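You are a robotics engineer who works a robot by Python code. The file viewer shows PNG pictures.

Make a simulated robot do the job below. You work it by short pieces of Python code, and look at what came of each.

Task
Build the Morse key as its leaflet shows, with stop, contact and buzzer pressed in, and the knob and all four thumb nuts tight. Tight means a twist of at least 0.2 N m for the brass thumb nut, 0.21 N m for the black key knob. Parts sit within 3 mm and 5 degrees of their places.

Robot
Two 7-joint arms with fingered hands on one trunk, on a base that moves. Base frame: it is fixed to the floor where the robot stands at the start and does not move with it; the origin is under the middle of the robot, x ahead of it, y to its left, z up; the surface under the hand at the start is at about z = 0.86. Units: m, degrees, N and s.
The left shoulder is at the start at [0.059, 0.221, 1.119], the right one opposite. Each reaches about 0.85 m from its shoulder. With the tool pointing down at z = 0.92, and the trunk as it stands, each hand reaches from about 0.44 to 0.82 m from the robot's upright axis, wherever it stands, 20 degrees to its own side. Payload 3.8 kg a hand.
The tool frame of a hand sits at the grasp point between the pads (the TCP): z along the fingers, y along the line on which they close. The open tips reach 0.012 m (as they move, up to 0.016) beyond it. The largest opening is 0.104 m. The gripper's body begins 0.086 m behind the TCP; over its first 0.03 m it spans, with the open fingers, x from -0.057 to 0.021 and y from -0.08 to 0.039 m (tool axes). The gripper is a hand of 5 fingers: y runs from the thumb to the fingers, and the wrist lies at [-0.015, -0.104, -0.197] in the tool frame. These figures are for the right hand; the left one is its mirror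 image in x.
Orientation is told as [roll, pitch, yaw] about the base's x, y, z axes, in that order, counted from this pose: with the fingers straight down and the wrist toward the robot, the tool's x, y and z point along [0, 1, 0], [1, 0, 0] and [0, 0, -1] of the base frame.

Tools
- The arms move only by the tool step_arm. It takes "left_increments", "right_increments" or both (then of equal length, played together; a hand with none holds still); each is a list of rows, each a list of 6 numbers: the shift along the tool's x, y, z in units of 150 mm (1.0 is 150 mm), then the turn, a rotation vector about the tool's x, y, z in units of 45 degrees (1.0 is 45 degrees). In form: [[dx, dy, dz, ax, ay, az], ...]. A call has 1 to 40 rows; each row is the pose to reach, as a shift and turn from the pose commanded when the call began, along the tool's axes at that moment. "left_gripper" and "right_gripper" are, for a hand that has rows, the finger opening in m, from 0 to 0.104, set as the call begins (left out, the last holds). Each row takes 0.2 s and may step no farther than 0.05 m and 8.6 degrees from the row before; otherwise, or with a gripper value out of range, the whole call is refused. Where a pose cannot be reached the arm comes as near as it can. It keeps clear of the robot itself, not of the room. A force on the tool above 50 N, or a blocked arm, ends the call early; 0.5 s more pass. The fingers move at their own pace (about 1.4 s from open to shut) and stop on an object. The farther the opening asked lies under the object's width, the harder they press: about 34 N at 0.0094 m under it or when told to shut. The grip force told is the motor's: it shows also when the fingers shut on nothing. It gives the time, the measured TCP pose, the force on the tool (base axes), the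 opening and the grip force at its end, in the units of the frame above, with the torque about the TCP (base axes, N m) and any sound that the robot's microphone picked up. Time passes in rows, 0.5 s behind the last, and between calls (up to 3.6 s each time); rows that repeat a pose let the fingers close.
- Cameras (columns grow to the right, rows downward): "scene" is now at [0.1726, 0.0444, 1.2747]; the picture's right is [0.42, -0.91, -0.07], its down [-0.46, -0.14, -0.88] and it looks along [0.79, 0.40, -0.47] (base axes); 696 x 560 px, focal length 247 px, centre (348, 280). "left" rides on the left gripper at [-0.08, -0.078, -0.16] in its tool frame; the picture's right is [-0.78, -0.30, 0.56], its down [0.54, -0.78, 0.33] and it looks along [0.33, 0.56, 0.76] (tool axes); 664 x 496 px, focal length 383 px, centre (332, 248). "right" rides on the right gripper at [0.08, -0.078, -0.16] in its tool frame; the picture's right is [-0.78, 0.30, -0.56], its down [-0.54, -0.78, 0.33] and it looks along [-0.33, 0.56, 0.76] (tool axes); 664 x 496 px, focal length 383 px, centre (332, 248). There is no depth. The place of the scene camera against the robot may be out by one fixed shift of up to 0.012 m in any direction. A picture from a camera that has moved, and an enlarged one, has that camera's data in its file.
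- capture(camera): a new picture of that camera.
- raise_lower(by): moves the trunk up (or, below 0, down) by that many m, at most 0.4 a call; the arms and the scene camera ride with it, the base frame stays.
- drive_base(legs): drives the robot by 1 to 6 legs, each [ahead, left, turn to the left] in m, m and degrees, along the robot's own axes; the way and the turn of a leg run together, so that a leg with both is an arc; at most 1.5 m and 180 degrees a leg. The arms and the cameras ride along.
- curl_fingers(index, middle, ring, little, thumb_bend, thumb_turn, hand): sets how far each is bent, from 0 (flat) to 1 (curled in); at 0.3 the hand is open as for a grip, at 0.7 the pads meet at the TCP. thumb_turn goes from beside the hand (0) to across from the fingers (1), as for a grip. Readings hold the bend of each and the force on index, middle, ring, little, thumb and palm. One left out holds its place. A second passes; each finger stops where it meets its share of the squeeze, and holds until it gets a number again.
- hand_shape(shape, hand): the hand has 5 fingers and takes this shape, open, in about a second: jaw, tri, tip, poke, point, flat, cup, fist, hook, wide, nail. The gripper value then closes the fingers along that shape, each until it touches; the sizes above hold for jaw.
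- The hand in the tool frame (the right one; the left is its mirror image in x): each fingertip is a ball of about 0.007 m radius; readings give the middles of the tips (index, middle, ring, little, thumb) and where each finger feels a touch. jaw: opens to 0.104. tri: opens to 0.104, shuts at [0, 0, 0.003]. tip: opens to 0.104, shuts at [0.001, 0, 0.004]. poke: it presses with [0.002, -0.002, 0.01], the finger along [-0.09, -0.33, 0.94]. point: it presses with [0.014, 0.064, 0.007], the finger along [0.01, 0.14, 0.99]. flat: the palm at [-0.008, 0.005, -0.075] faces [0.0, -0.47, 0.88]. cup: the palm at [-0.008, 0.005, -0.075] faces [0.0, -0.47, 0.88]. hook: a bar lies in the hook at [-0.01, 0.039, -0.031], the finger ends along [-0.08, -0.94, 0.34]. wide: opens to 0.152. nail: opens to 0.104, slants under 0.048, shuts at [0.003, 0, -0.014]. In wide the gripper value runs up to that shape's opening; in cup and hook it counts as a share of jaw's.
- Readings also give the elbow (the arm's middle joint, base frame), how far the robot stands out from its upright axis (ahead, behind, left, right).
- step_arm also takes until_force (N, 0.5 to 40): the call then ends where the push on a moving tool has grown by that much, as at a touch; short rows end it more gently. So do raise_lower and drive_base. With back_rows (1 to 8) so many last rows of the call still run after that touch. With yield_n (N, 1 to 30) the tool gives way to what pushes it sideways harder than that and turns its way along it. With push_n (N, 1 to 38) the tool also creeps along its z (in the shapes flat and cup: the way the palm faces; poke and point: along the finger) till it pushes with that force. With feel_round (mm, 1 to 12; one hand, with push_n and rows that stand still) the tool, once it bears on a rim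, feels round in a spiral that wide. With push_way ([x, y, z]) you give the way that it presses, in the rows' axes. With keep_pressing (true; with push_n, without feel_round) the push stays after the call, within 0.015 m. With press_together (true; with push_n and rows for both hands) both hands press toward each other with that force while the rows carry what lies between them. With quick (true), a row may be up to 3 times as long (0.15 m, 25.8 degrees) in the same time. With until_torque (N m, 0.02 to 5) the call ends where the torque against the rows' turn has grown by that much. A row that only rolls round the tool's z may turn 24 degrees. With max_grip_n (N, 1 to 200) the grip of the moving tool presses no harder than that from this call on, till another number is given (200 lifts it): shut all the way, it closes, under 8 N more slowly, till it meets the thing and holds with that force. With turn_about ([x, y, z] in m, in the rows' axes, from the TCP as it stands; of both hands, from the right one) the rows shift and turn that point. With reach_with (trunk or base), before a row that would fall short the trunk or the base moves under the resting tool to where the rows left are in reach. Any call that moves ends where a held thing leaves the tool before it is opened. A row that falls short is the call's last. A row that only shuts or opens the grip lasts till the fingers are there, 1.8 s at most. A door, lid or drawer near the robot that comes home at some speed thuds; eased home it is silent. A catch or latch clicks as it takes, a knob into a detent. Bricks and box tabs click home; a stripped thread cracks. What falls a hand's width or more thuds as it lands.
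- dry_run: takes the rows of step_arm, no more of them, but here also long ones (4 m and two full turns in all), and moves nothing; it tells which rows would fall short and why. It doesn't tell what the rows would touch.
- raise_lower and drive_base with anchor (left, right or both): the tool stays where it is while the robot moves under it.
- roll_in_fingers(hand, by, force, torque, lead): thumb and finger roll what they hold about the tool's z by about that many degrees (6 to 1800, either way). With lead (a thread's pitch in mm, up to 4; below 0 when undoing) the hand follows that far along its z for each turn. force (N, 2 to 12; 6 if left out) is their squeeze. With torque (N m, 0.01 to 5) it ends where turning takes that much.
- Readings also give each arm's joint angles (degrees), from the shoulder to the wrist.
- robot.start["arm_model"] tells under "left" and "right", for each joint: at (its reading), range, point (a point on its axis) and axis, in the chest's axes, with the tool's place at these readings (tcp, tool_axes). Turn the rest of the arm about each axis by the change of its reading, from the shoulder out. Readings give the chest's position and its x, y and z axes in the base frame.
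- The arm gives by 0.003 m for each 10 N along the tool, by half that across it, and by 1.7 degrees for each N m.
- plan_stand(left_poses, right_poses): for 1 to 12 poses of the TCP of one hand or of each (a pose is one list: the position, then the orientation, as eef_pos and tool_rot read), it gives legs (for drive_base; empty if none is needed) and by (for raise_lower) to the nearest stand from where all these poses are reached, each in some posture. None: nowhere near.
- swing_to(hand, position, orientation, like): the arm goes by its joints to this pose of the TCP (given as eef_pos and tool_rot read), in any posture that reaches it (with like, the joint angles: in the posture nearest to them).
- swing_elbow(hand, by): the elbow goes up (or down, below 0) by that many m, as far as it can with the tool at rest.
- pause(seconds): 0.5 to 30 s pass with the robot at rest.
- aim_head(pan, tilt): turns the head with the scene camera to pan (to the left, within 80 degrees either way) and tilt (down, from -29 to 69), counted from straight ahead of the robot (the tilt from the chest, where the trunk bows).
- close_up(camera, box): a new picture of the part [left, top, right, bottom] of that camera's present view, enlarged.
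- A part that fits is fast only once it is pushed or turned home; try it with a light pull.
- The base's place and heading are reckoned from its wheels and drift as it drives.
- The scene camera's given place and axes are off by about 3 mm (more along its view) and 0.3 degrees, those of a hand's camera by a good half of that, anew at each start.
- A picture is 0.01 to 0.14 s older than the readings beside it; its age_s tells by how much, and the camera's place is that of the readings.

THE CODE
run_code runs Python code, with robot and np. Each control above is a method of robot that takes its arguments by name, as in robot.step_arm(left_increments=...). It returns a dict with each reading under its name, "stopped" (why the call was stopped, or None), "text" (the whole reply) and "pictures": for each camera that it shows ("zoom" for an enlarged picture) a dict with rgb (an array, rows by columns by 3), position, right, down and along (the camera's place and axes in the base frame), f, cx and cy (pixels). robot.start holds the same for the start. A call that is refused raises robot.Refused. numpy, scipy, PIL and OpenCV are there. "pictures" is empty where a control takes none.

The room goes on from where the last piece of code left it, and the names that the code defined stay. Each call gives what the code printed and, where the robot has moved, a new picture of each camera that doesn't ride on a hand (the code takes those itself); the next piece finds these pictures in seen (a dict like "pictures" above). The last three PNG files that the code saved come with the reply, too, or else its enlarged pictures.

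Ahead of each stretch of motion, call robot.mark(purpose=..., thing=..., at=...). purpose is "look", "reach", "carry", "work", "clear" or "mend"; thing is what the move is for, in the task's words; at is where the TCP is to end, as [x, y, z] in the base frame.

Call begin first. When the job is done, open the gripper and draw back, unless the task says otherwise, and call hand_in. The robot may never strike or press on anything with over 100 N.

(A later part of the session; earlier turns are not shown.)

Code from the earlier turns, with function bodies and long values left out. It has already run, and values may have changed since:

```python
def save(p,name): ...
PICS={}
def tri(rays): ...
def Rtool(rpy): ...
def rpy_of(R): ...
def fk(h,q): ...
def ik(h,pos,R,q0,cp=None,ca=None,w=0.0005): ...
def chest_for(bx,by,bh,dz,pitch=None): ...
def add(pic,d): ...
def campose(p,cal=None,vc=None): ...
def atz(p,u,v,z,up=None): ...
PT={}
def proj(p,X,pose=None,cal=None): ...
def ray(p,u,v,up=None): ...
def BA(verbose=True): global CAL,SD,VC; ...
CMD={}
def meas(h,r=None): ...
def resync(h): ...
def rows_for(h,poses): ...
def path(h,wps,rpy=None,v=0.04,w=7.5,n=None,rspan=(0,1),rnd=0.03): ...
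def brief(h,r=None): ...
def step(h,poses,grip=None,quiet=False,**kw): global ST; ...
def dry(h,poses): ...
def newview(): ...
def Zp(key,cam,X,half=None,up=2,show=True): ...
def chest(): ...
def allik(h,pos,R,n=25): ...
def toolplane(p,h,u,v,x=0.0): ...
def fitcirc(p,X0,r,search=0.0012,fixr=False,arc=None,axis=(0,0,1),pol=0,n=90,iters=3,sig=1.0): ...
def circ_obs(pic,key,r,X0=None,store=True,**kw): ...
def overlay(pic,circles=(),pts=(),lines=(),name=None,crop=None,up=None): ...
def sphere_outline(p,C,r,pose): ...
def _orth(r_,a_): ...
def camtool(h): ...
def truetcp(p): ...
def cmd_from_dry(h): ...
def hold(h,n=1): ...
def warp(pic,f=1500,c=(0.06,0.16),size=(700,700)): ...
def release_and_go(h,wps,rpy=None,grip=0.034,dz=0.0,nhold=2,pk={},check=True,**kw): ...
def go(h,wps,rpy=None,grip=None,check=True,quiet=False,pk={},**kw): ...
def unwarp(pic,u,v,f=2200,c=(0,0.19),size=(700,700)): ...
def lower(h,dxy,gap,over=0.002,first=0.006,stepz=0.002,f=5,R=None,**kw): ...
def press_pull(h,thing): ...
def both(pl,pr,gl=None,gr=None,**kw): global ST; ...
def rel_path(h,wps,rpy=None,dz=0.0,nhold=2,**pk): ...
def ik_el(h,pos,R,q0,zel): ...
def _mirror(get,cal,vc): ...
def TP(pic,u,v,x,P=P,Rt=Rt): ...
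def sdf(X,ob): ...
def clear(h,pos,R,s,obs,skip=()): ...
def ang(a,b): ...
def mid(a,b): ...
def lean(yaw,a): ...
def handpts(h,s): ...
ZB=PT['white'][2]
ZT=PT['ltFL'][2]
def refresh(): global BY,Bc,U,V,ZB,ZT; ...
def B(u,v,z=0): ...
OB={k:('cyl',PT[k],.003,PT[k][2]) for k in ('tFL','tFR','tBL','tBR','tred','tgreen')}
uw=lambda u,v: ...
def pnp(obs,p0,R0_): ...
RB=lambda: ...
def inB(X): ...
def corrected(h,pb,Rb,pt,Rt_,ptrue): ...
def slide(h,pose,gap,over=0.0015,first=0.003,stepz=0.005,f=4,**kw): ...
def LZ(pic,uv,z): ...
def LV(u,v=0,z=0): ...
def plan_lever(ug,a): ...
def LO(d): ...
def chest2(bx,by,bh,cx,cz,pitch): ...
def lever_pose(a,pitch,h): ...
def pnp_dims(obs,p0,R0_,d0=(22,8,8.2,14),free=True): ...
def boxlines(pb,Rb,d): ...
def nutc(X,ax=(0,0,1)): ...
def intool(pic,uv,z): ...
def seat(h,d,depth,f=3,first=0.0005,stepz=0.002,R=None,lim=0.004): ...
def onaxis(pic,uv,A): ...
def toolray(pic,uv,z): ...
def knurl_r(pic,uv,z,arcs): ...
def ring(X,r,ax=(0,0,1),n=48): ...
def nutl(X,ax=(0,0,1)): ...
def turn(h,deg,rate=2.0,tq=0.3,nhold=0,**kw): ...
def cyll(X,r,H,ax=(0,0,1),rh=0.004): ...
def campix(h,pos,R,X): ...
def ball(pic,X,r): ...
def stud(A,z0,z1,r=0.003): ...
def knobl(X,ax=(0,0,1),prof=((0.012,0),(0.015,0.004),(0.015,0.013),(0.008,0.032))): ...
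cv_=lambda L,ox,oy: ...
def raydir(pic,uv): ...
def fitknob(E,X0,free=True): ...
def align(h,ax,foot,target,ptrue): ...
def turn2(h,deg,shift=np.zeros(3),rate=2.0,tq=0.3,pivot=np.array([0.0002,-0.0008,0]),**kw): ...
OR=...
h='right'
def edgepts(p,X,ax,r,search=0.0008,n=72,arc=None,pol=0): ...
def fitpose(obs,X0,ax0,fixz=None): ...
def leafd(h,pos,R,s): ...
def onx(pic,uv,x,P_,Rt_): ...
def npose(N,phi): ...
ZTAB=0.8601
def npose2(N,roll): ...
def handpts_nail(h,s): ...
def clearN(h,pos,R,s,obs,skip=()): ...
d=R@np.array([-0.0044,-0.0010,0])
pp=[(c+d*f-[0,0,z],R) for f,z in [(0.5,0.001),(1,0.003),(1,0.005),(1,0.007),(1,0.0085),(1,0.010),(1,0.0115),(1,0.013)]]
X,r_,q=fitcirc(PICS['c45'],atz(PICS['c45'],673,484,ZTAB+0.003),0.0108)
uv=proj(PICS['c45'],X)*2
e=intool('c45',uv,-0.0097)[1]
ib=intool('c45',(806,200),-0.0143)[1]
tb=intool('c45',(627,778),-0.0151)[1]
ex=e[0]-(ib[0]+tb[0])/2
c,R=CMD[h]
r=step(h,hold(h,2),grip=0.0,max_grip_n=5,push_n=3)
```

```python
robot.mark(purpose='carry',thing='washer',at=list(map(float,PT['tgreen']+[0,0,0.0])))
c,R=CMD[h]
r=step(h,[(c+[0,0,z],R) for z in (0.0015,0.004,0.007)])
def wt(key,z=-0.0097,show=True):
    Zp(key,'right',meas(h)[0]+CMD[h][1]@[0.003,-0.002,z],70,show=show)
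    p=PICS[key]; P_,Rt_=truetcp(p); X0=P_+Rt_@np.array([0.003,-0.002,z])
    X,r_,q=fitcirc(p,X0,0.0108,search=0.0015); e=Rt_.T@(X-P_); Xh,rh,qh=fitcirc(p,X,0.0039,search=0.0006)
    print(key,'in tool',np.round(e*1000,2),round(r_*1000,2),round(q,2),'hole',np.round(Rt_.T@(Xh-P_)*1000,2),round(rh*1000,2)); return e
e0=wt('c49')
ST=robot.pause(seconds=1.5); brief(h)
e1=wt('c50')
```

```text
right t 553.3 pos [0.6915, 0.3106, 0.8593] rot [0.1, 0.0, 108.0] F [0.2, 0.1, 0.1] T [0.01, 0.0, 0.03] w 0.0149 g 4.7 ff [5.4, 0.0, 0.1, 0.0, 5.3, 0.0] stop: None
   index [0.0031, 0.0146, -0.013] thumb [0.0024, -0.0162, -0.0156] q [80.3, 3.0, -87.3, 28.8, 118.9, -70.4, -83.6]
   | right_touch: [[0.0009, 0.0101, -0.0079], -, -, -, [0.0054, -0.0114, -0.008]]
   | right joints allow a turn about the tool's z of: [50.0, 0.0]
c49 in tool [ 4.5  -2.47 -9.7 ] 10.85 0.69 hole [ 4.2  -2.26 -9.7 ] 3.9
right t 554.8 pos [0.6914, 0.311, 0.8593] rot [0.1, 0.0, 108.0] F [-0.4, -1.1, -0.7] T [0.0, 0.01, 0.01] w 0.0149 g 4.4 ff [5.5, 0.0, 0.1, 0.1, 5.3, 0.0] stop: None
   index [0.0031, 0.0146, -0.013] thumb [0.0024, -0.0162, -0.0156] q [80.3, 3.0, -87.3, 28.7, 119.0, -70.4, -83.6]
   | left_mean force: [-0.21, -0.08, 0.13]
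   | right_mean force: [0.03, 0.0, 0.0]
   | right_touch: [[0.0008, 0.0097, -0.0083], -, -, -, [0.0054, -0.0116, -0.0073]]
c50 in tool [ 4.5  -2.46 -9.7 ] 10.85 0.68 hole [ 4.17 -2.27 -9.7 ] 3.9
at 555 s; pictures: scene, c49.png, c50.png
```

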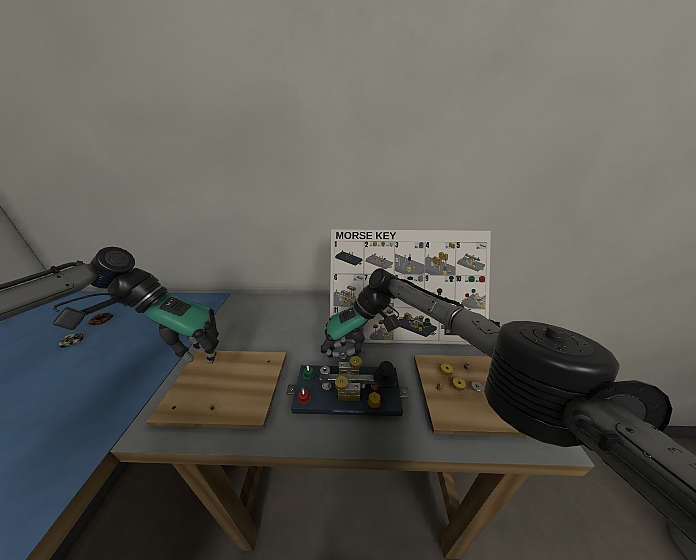

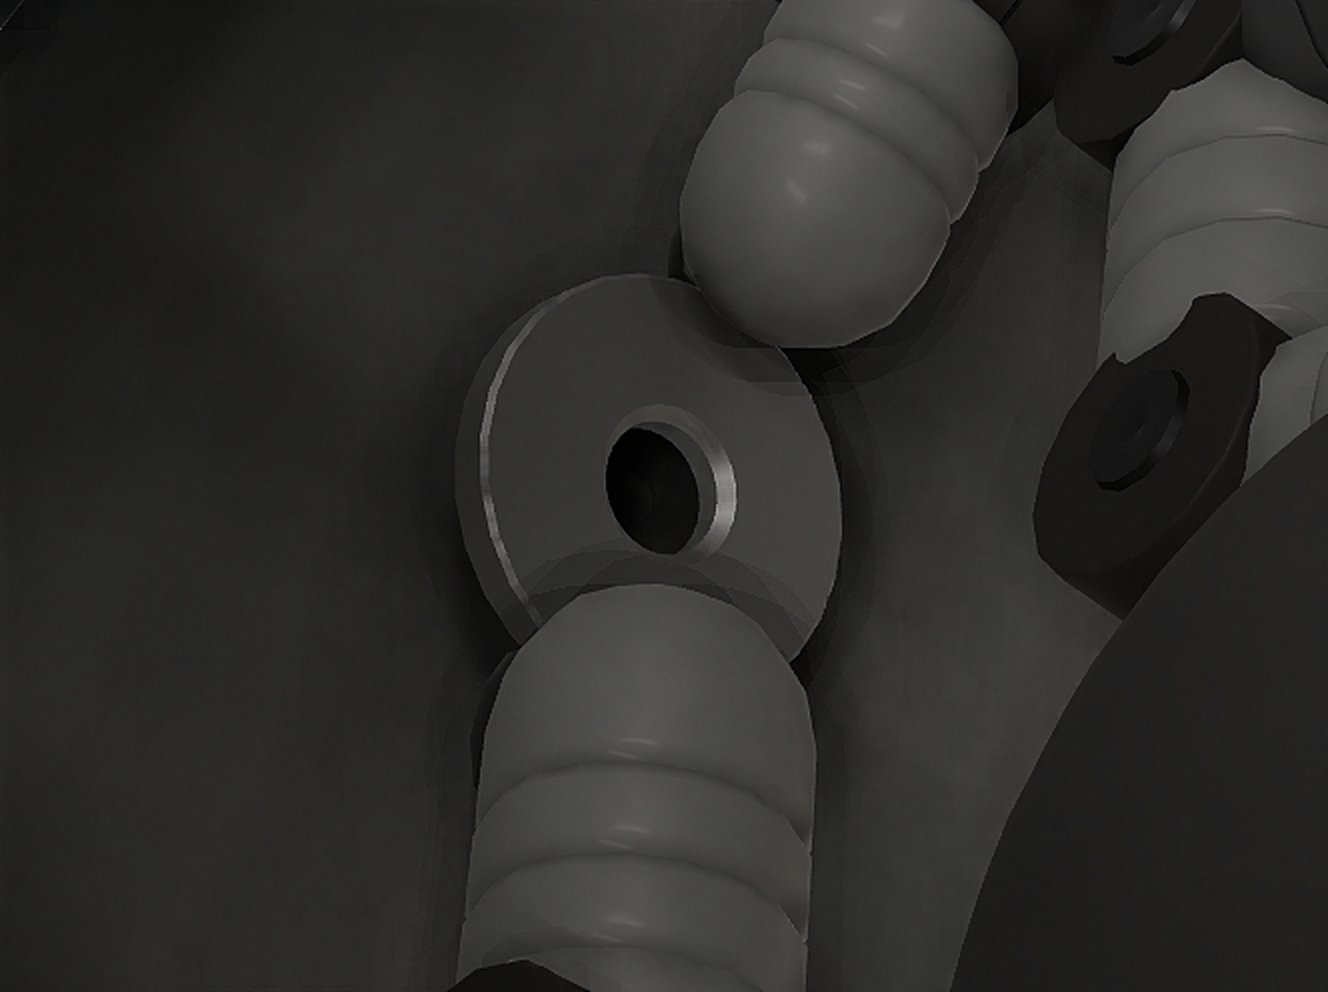

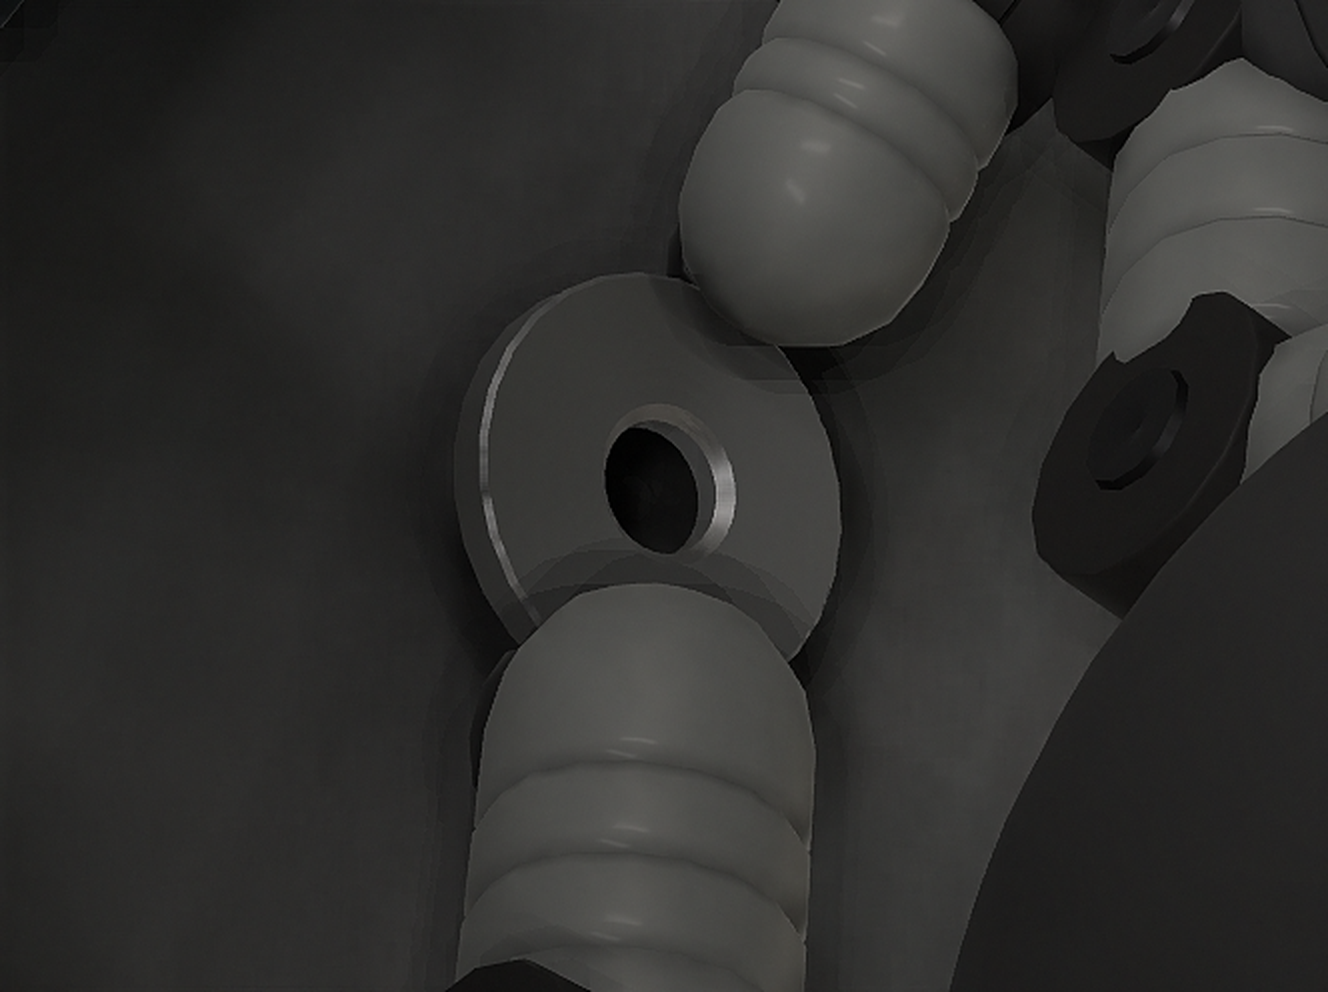

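```python
p=PICS['c50']; P_,Rt_=truetcp(p)
rimpts=np.array([(640,273),(570,293),(520,350),(492,420),(489,500),(508,570),(535,615),(795,655),(825,605),(841,520),(830,440),(805,380)])/2
X,a,m=fitpose([('c50',rimpts,0.0107)],P_+Rt_@np.array([0.004,-0.002,-0.0097]),[0,0,1]); print(np.round(Rt_.T@(X-P_)*1000,2),np.round(np.degrees(Rt_.T@a),1),m)
WT=np.array([0.0042,-0.0023,-0.0097])
for nm,skip in (('tgreen',('gcol','tgreen')),('tred',('rcol','tred'))):
    print(nm)
    for y in range(-20,170,10):
        R_=Rtool([0,0,y]); pos=np.r_[PT[nm][:2],ZB+0.015]-R_@WT
        print(y,clearN(h,pos,R_,0.0146,OB,skip+('board',)),clearN(h,pos,R_,0.021,OB,skip+('board',)))
```

```text
[  5.19  -3.33 -11.53] [ -2.1  -0.9 -57.3] 0.02224886357107738
tgreen
-20 (-7.9, 'weight') (-7.9, 'weight')
-10 (-3.0, 'weight') (-3.0, 'weight')
0 (3.3, 'weight') (1.7, 'tred')
10 (8.3, 'tred') (3.1, 'tred')
20 (9.4, 'lever') (8.2, 'tred')
30 (3.3, 'lever') (1.4, 'lever')
40 (-2.2, 'lever') (-5.7, 'lever')
50 (-7.7, 'weight') (-10.5, 'weight')
60 (-9.9, 'weight') (-13.6, 'weight')
70 (-7.1, 'weight') (-10.0, 'weight')
80 (-1.3, 'weight') (-2.8, 'weight')
90 (5.3, 'weight') (4.9, 'weight')
100 (12.3, 'weight') (12.5, 'weight')
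110 (19.4, 'weight') (18.6, 'capB')
120 (26.3, 'weight') (23.9, 'capB')
130 (30.6, 'lever') (30.6, 'capB')
140 (30.3, 'rcol') (29.7, 'rcol')
150 (25.3, 'rcol') (23.6, 'rcol')
160 (19.7, 'tred') (17.9, 'rcol')
tred
-20 (-1.5, 'weight') (-1.5, 'weight')
-10 (-5.0, 'weight') (-5.0, 'weight')
0 (-8.8, 'weight') (-8.8, 'weight')
10 (-10.6, 'weight') (-10.6, 'weight')
20 (-11.2, 'weight') (-11.2, 'weight')
30 (-11.5, 'weight') (-11.5, 'weight')
40 (-10.0, 'weight') (-10.0, 'weight')
50 (-7.1, 'weight') (-7.1, 'weight')
60 (-1.8, 'weight') (-1.8, 'weight')
70 (4.5, 'weight') (4.5, 'weight')
80 (9.6, 'tgreen') (9.6, 'tgreen')
90 (10.4, 'weight') (9.4, 'nutF')
100 (3.3, 'weight') (3.0, 'weight')
110 (-3.3, 'weight') (-4.7, 'weight')
120 (-8.4, 'weight') (-11.6, 'weight')
130 (-9.8, 'weight') (-13.3, 'weight')
140 (-6.1, 'weight') (-9.1, 'lever')
150 (-0.2, 'weight') (-2.7, 'lever')
160 (6.4, 'lever') (4.9, 'lever')
at 555 s; pictures: none, as the robot has not moved
```

```python
c,R=CMD[h]; ic=inB(c)
tgt=np.r_[PT['tgreen'][:2],PT['tgreen'][2]+0.0075]-R@WT+np.array([0.0,-0.0005,0.0])
it=inB(tgt)
wps=[B(ic[0]-10,ic[1],20),B(it[0]+10,it[1]+25,42),B(it[0],it[1],40),tgt]
pp=path(h,wps,v=0.018,rnd=0.02)
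print(len(pp),min(clearN(h,p_,R_,0.0146,OB) for p_,R_ in pp),[clearN(h,p_,R_,0.0146,OB) for p_,R_ in pp][::2])
r=go(h,wps,pk=dict(v=0.018,rnd=0.02))
Zp('c51','right',PT['tgreen']+[0,0,0.002],100)
Zp('c52','left',PT['tgreen']+[0,0,0.002],None)
Zp('c53','scene',PT['tgreen']+[0,0,0.002],None)
```

```text
12 (10.0, 'tgreen') [(13.1, 'leaf'), (22.2, 'leaf'), (42.7, 'leaf'), (31.6, 'tgreen'), (22.0, 'tgreen'), (11.8, 'tgreen')]
right t 557.5 pos [0.6167, 0.3778, 0.9047] rot [0.1, 0.0, 108.0] F [0.7, 1.0, 0.5] T [0.01, -0.03, -0.01] w 0.0146 g 5.4 ff [4.9, 0.0, 0.0, 0.0, 4.7, 0.0] stop: None
   index [0.0034, 0.0142, -0.0133] thumb [0.002, -0.0155, -0.0142] q [84.2, 9.7, -90.4, 58.7, 113.9, -60.8, -60.1]
   | right_touch: [[0.0011, 0.0094, -0.007], -, -, -, [0.0053, -0.0117, -0.0068]]
   | right joints allow a turn about the tool's z of: [170.0, -20.0]
at 558 s; pictures: scene, c51.png, c52.png, c53.png
```

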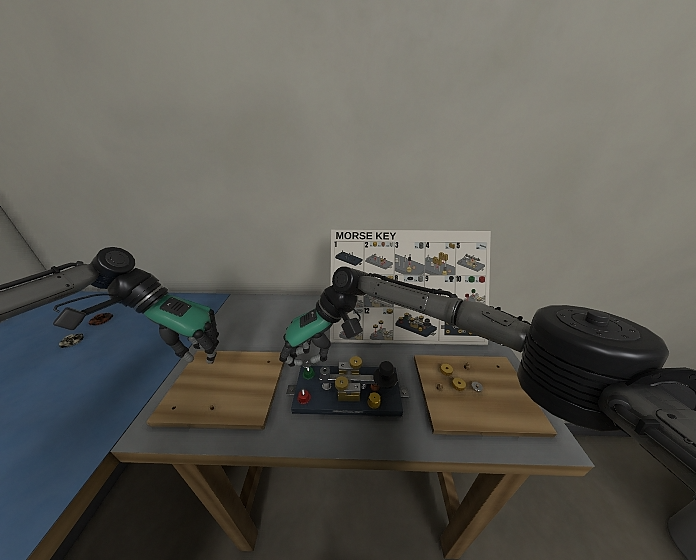

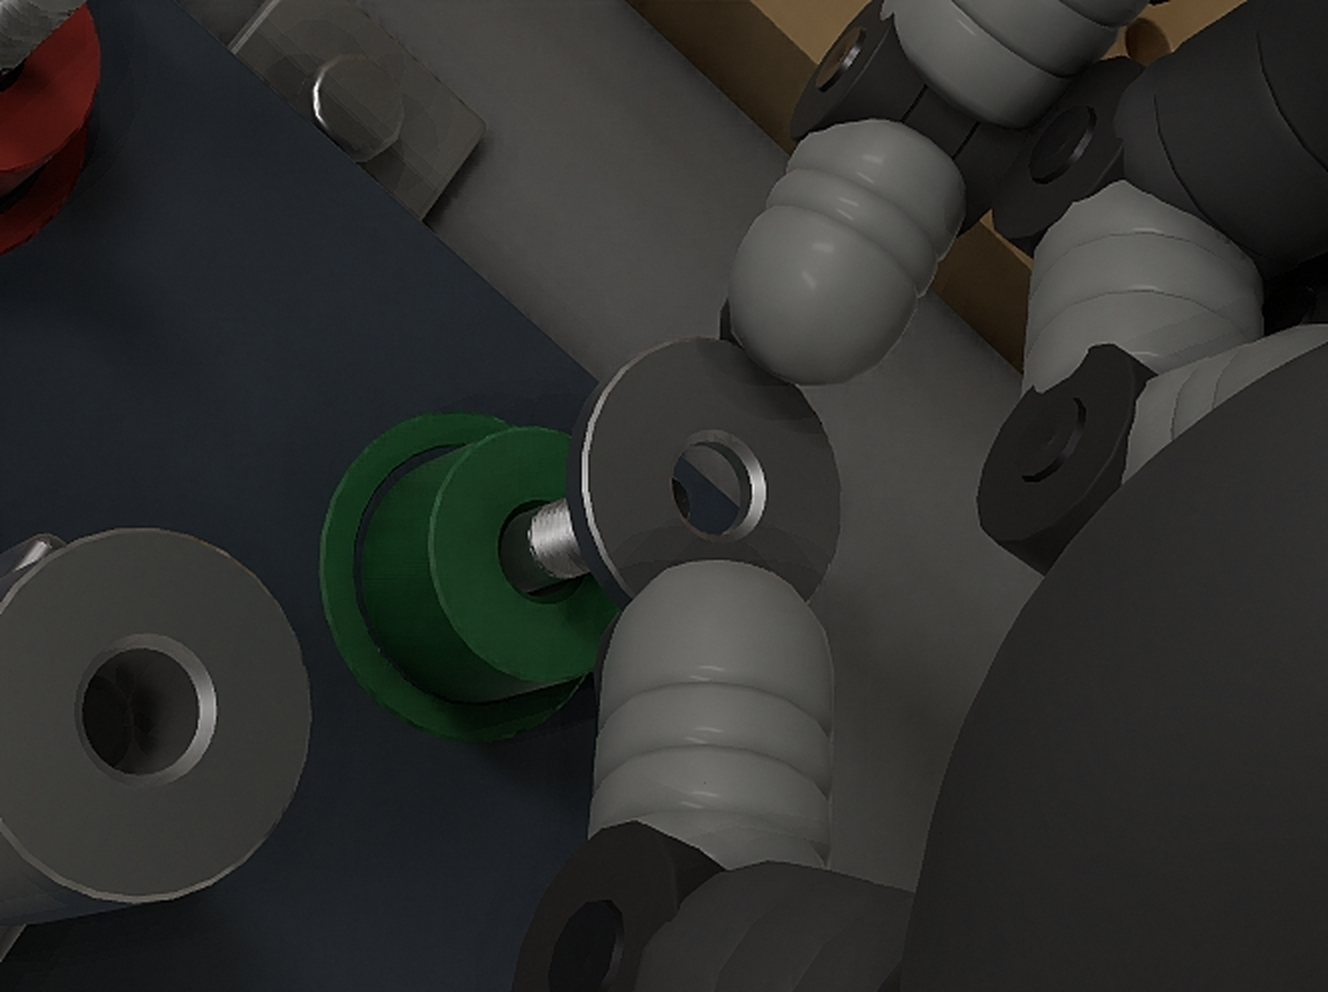

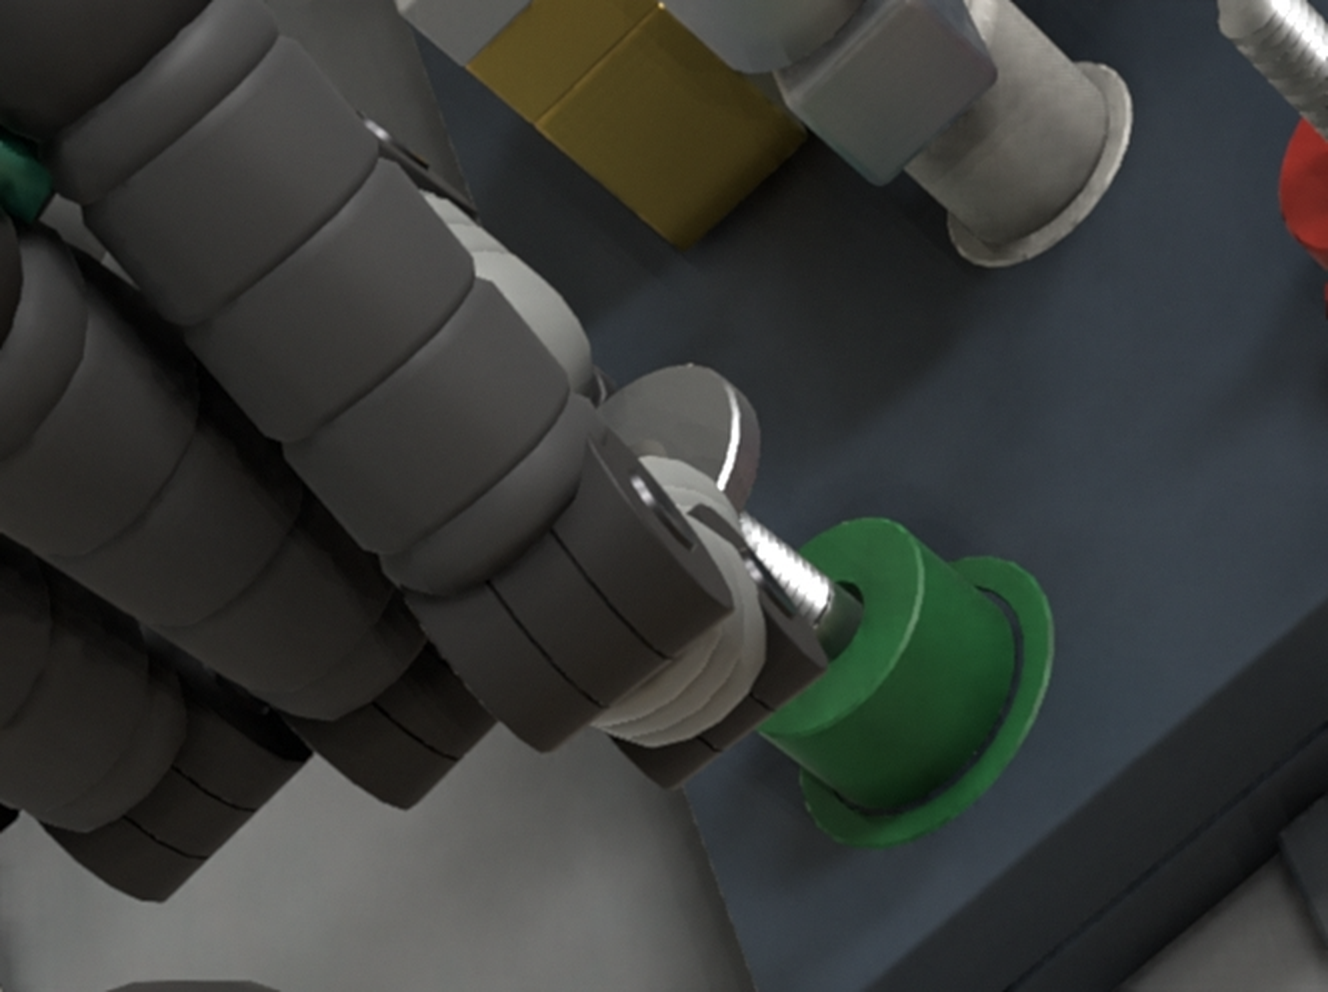

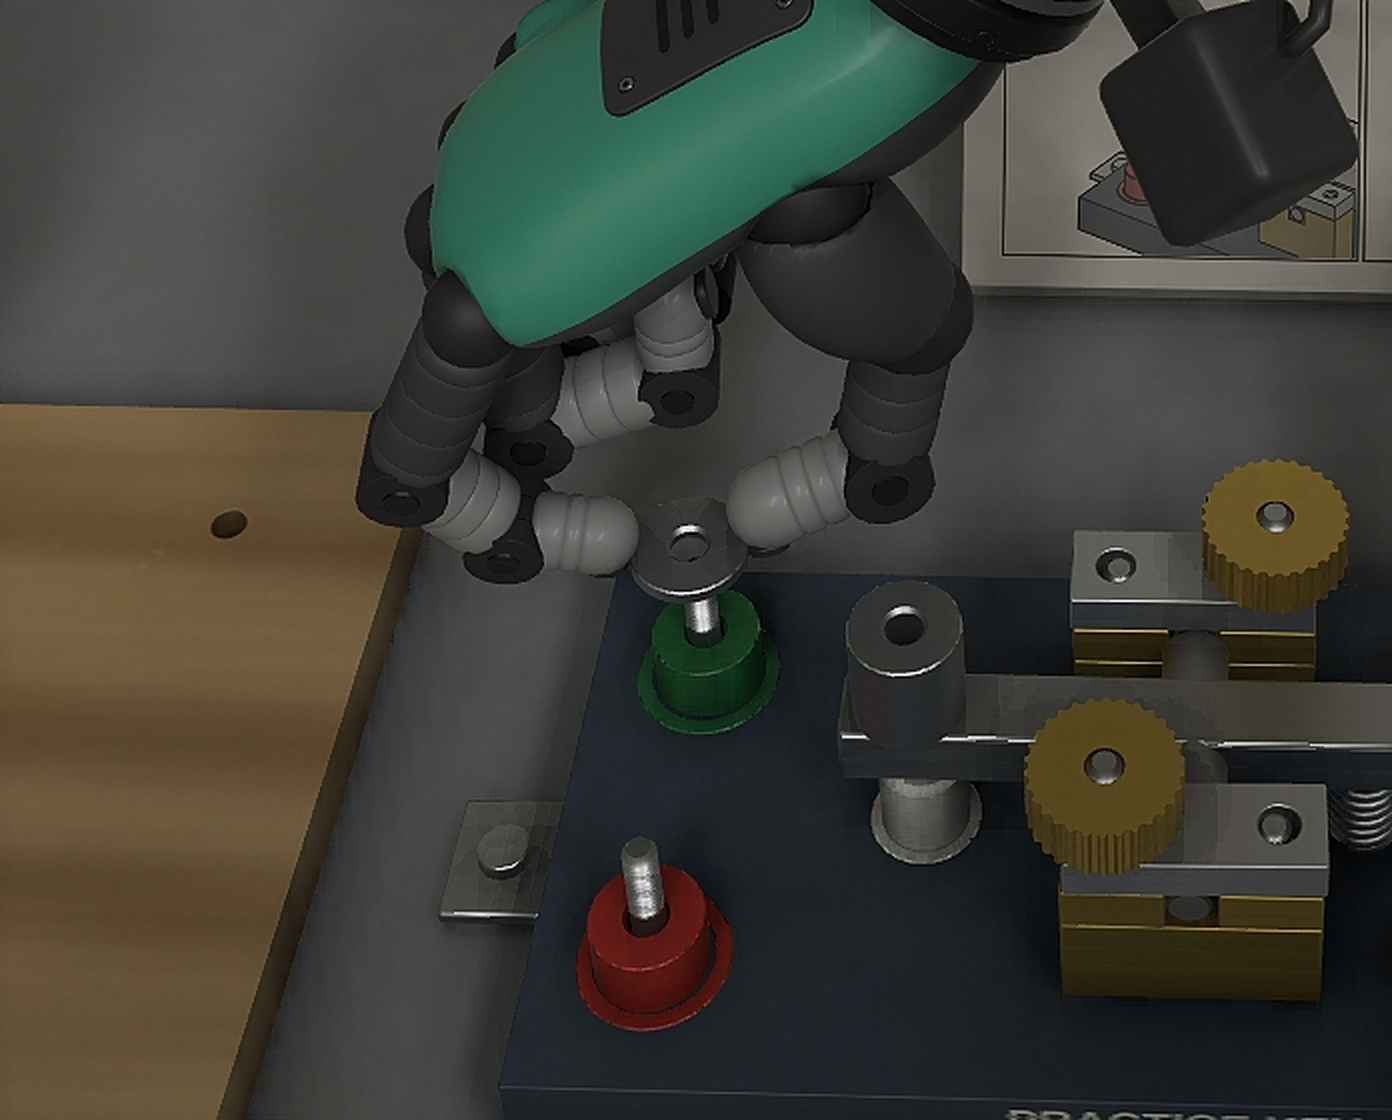

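```python
def ringobs(pic,key,r0,arc=None,search=0.0015):
    X,r_,q=fitcirc(PICS[pic],PT[key],r0,search=search,arc=arc); uv=proj(PICS[pic],X)*2; print(pic,key,np.round((X-PT[key])*1000,2),round(r_*1000,2),round(q,2)); return tuple(uv)
o1=ringobs('c51','green',0.0145,arc=[(75,250)]); o2=ringobs('c53','green',0.0145,arc=[(90,290)]); o3=ringobs('c53','red',0.0145,arc=[(90,300)]); o4=ringobs('c52','green',0.0145,arc=[(70,230)])
overlay('c51',circles=[(PT['green'],0.0145)],pts=[PT['tgreen'],PT['green']])
```

```text
c51 green [ 3.77 -0.81  0.  ] 16.43 0.28
c53 green [0.03 0.01 0.  ] 13.47 0.6
c53 red [-0.03 -0.01  0.  ] 13.49 0.83
c52 green [ 0.31 -0.55  0.  ] 13.48 1.0
at 558 s; pictures: c51_o.png
```

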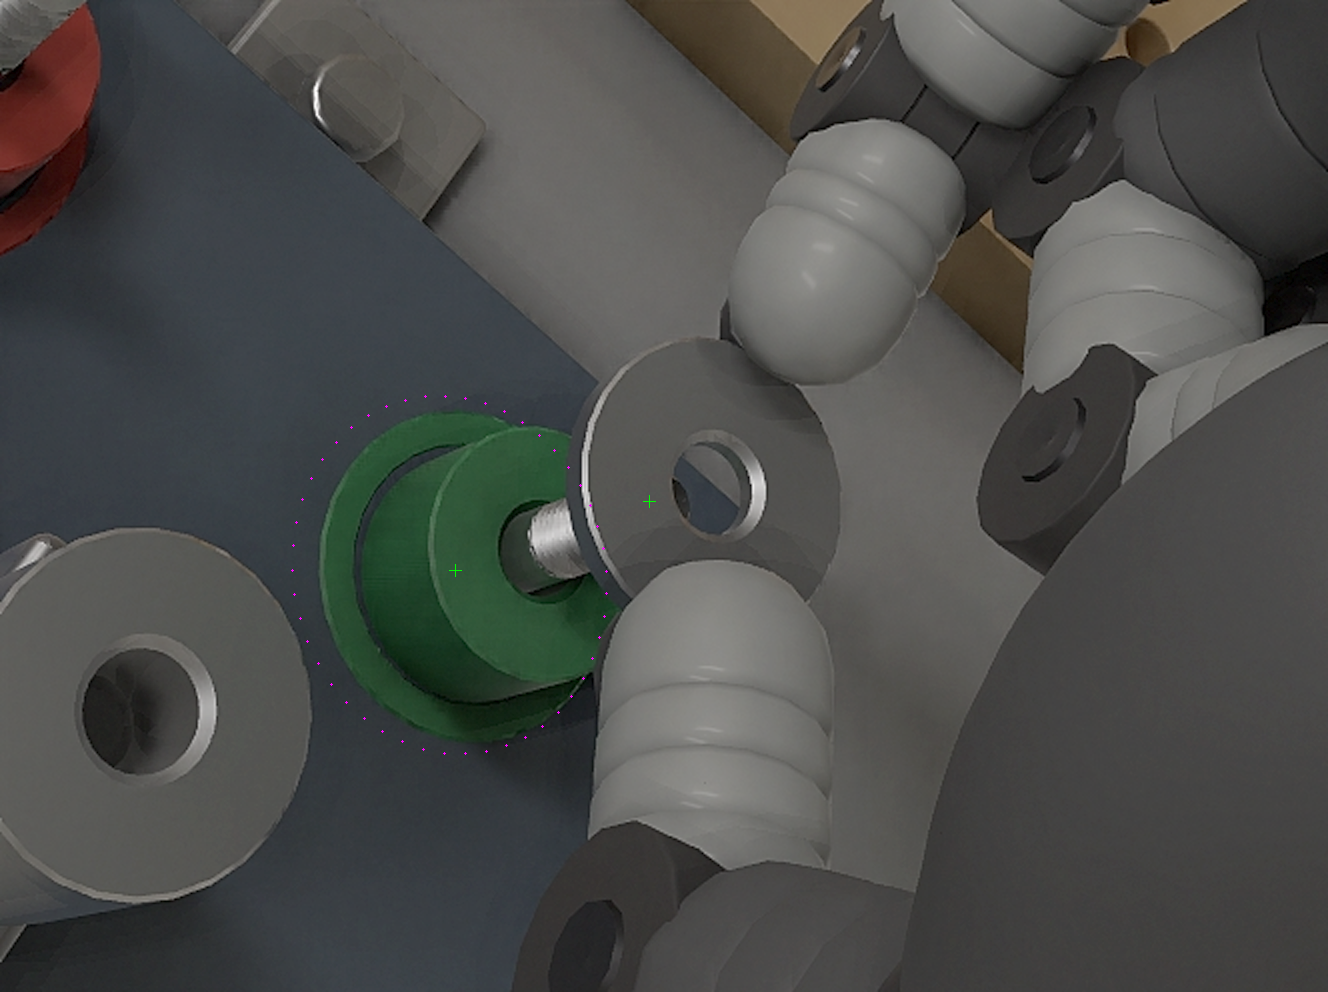

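```python
def ringobs(pic,key,r0=0.0135,arc=None,search=0.0012,X0=None):
    X,r_,q=fitcirc(PICS[pic],PT[key] if X0 is None else X0,r0,search=search,arc=arc,fixr=True); uv=proj(PICS[pic],X)*2; print(pic,key,np.round((X-PT[key])*1000,2),round(r_*1000,2),round(q,2)); return tuple(uv)
o1=ringobs('c51','green',arc=[(100,290)],X0=atz(PICS['c51'],470,577,PT['green'][2]))
add('c51',{'green':o1}); add('c53',{'green':o2,'red':o3,'tred':(638,848)}); add('c52',{'green':o4})
X1=atz(PICS['c51'],720,484,0.915); X1,r_,q=fitcirc(PICS['c51'],X1,0.0039,search=0.0005); uv1=proj(PICS['c51'],X1)*2
print(uv1,r_,q)
PT['wg']=X1.copy(); add('c51',{'wg':tuple(uv1)}); add('c53',{'wg':(688,542)})
BA(False); refresh()
P_,Rt_=truetcp(PICS['c51']); print('tri',PT['wg']-PT['tgreen'],Rt_.T@(PT['wg']-P_),'tcp-cmd',P_-CMD[h][0])
for z in (-0.0085,-0.009,-0.0097,-0.0105): print(z,intool('c51',uv1,z)[0]-PT['tgreen'])
overlay('c52',lines=cyll(PT['wg'],0.0108,0.003),crop=(500,300,1100,900)); overlay('c53',lines=cyll(PT['wg'],0.0108,0.003),crop=(500,400,900,800))
```

```text
c51 green [1.07 0.8  0.  ] 13.5 0.87
[719.2511 485.4889] 0.00396799403608859 0.7888888888888889
tri [0.0007 0.0012 0.0054] [ 0.0038 -0.0023 -0.0085] tcp-cmd [ 0.0003  0.0016 -0.0009]
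-0.0085 [0.0007 0.0011 0.0054]
-0.009 [0.0005 0.0008 0.0059]
-0.0097 [0.0003 0.0004 0.0066]
-0.0105 [ 0.     -0.0001  0.0074]
at 558 s; pictures: c52_o.png, c53_o.png
```

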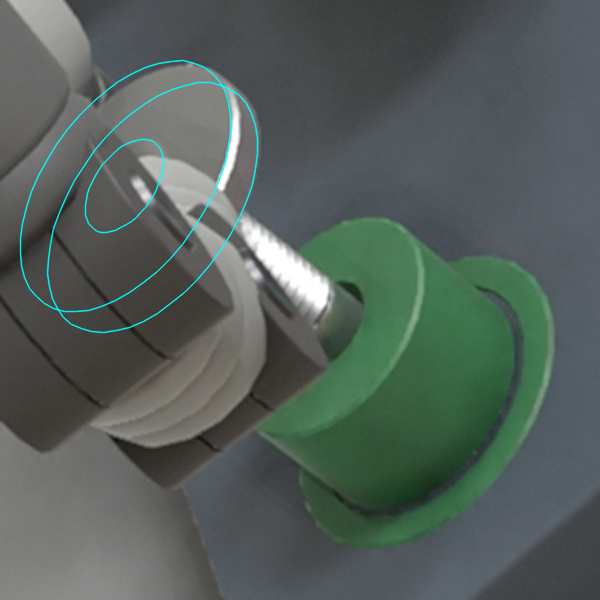

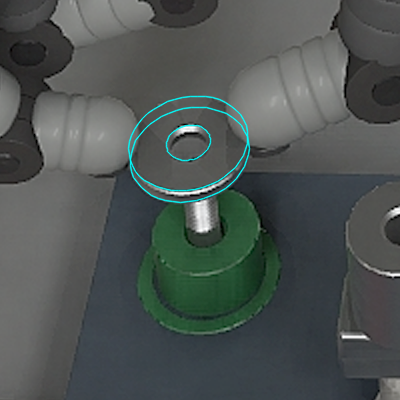

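```python
d=-(PT['wg']-PT['tgreen'])
r=seat(h,d,0.022,f=2.5,first=0.0005,stepz=0.002)
Zp('c54','right',PT['green']+[0,0,0.015],100)
Zp('c55','scene',PT['green']+[0,0,0.015],None)
```

```text
right t 560.5 pos [0.6182, 0.377, 0.8847] rot [0.1, 0.0, 108.0] F [0.2, 0.7, -0.7] T [-0.01, -0.01, 0.02] w 0.0141 g 5.3 ff [5.4, 0.0, 0.0, 0.1, 5.3, 0.0] stop: stopped in row 12 (right hand): the force on the tool changed by as much as was asked; the commanded pose now lies on the row's line, as far along as the tool got
   index [0.0034, 0.0142, -0.0133] thumb [0.0022, -0.0158, -0.0144] q [82.1, 9.3, -90.3, 57.5, 113.0, -60.0, -61.6]
   | right_touch: [[0.0016, 0.0086, -0.0074], -, -, -, [-0.0001, -0.0116, -0.0066]]
   | right joints allow a turn about the tool's z of: [170.0, -20.0]
   | stopped in row 12 (right hand): the force on the tool changed by as much as was asked; the commanded pose now lies on the row's line, as far along as the tool got
cmd [0.6168 0.3771 0.8858] went down mm 19.1
at 561 s; pictures: scene, c54.png, c55.png
```

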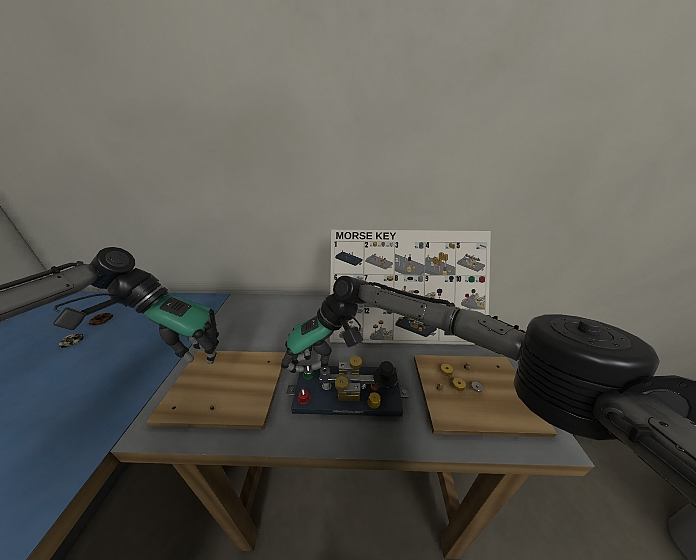

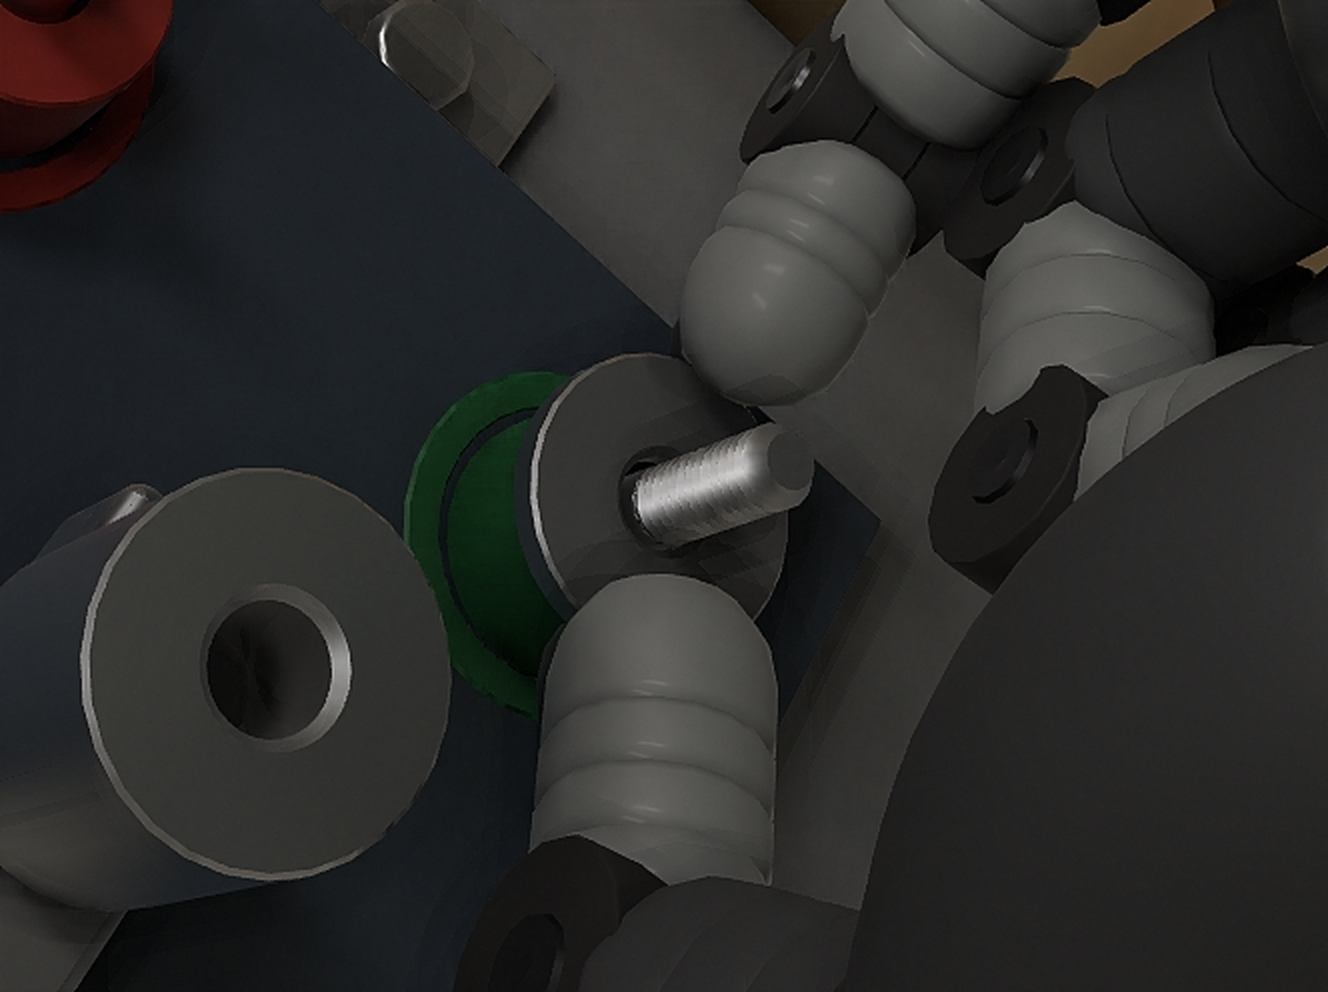

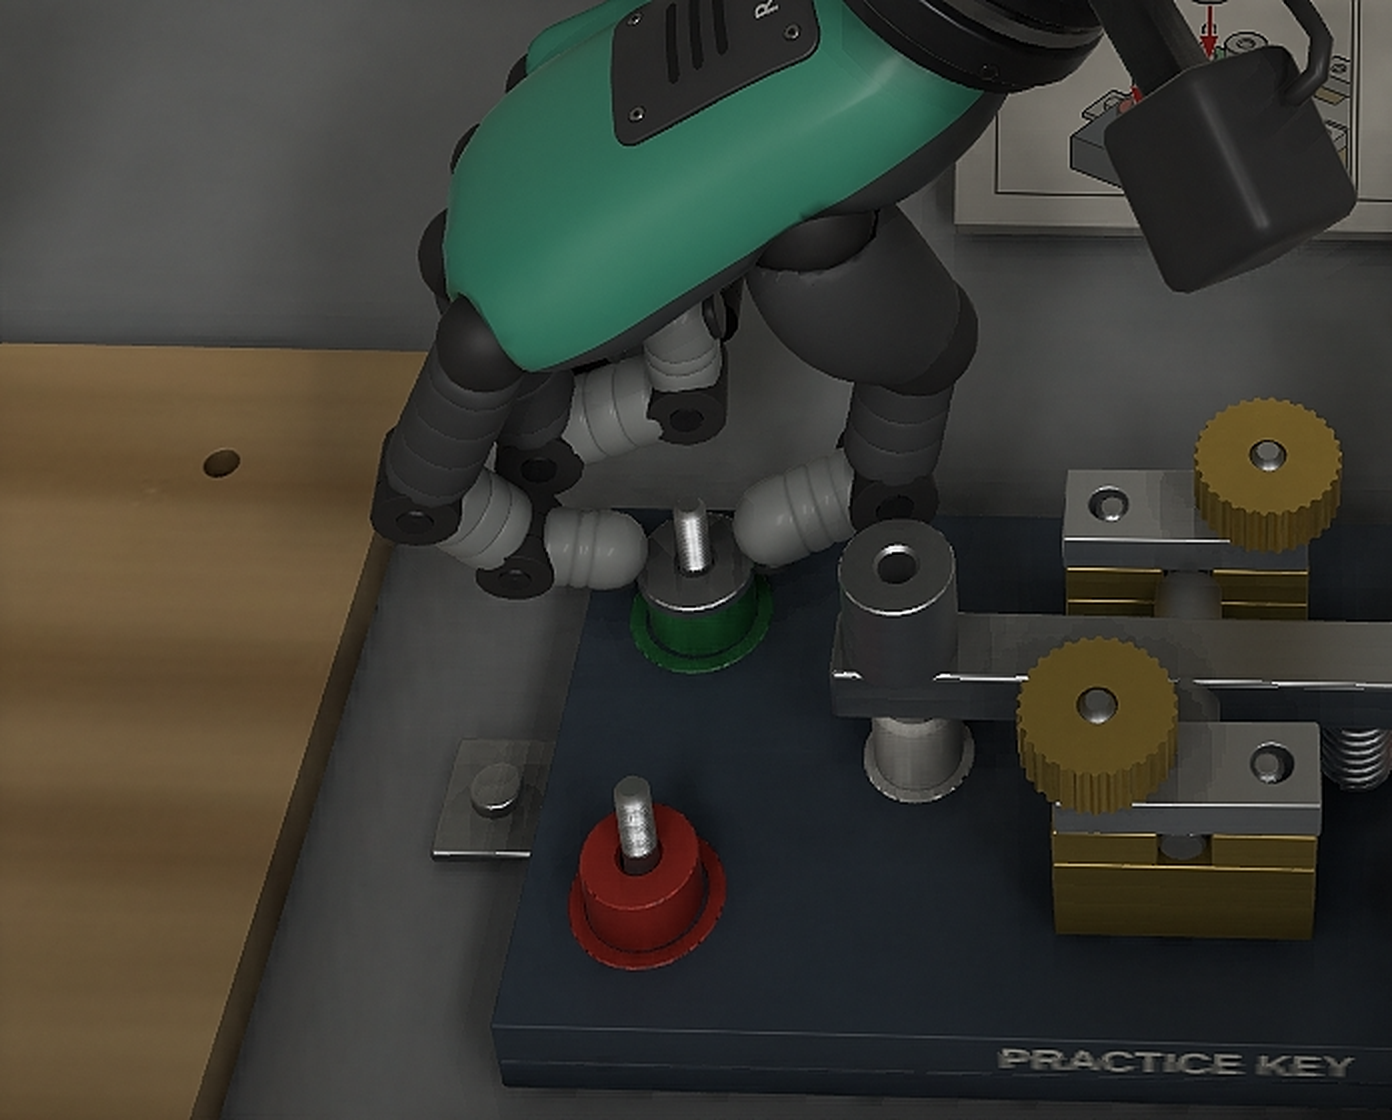

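```python
OB['gwash']=('cyl',PT['green'].copy(),0.011,ZB+0.015)
print({k:(np.round(v[1],3),v[2],round(float(v[3]),4)) for k,v in OR.items()})
OR['wash1']=('cyl',PT['wash1'].copy(),0.0065,ZT+0.0125)
WT0=np.array([0.0030,-0.0018,-0.0102])
for y in range(-20,170,10):
    R_=Rtool([0,0,y]); pos=PT['wash2']-R_@WT0
    print(y,clearN(h,pos,R_,0.0146,OR,('wash2',)),clearN(h,pos,R_,0.0215,OR,('wash2',)))
```

```text
{'nutA': (array([0.668, 0.065, 0.888]), 0.013, 0.8877), 'nutB': (array([0.632, 0.047, 0.888]), 0.013, 0.8877), 'wash1': (array([0.623, 0.087, 0.884]), 0.011, 0.8862), 'wash2': (array([0.632, 0.01 , 0.884]), 0.011, 0.8862), 'disc': (array([0.689, 0.014, 0.887]), 0.007, 0.8897)}
-20 (15.5, 'nutB') (13.6, 'disc')
-10 (12.6, 'disc') (8.3, 'disc')
0 (10.3, 'disc') (5.0, 'disc')
10 (10.1, 'disc') (4.5, 'disc')
20 (11.9, 'disc') (7.0, 'disc')
30 (13.6, 'nutB') (11.7, 'disc')
40 (9.8, 'nutB') (10.0, 'nutB')
50 (5.6, 'nutB') (5.4, 'nutB')
60 (1.4, 'nutB') (0.6, 'nutB')
70 (-1.8, 'nutB') (-3.4, 'nutB')
80 (-3.3, 'nutB') (-5.2, 'nutB')
90 (-3.7, 'nutB') (-5.8, 'nutB')
100 (-3.7, 'nutB') (-5.8, 'nutB')
110 (-3.1, 'nutB') (-5.1, 'nutB')
120 (-1.1, 'nutB') (-2.6, 'nutB')
130 (2.4, 'nutB') (1.7, 'nutB')
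140 (6.3, 'nutB') (6.0, 'nutB')
150 (9.7, 'nutB') (10.1, 'nutB')
160 (10.6, 'disc') (8.0, 'disc')
at 561 s; pictures: none, as the robot has not moved
```

```python
R38=Rtool([0,0,38]); c,R=CMD[h]
hov=PT['wash2']-R38@WT0+np.array([-0.001,-0.0005,0.011])
robot.mark(purpose='clear',thing='washer on the green post',at=list(map(float,c+[0,0,0.06])))
wps=[[c[0],c[1],0.962],[hov[0],hov[1]+0.03,0.962],hov+[0,0,0.02],hov]
pp=rel_path(h,wps,[0,0,38],nhold=2,v=0.04,rspan=(0.15,0.85))
print(len(pp),min(clearN(h,p_,R_,0.0215,OB,('gwash','gcol','tgreen','board')) for p_,R_ in pp),min(clearN(h,p_,R_,0.0215,OR) for p_,R_ in pp))
t=robot.dry_run(right_increments=rows_for(h,pp))['text']; print(t[:60])
if t.startswith('every row'):
    robot.mark(purpose='reach',thing='second washer',at=list(map(float,hov-[0,0,0.01])))
    r=step(h,pp,grip=0.031)
    Zp('c56','right',PT['wash2'],120); Zp('c57','scene',PT['wash2']+[0,0.01,0.01],None); Zp('c58','left',PT['green']+[-0.02,0,0.015],None)
```

```text
22 (16.3, 'capB') (10.4, 'wash2')
every row is in reach
right fingertips at the last pose, as 
right t 566.4 pos [0.6344, 0.0075, 0.887] rot [-0.2, 0.1, 38.0] F [-0.1, -0.3, 1.2] T [0.01, -0.02, 0.02] w 0.0305 g 0.0 ff [0.0, 0.0, 0.0, 0.0, 0.0, 0.1] stop: None
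   index [0.0018, 0.0219, -0.0134] thumb [0.0016, -0.0224, -0.015] q [87.3, 76.6, -102.0, 109.8, 75.8, -35.9, 8.8]
   | right joints allow a turn about the tool's z of: [160.0, -170.0]
at 566 s; pictures: scene, c56.png, c57.png, c58.png
```

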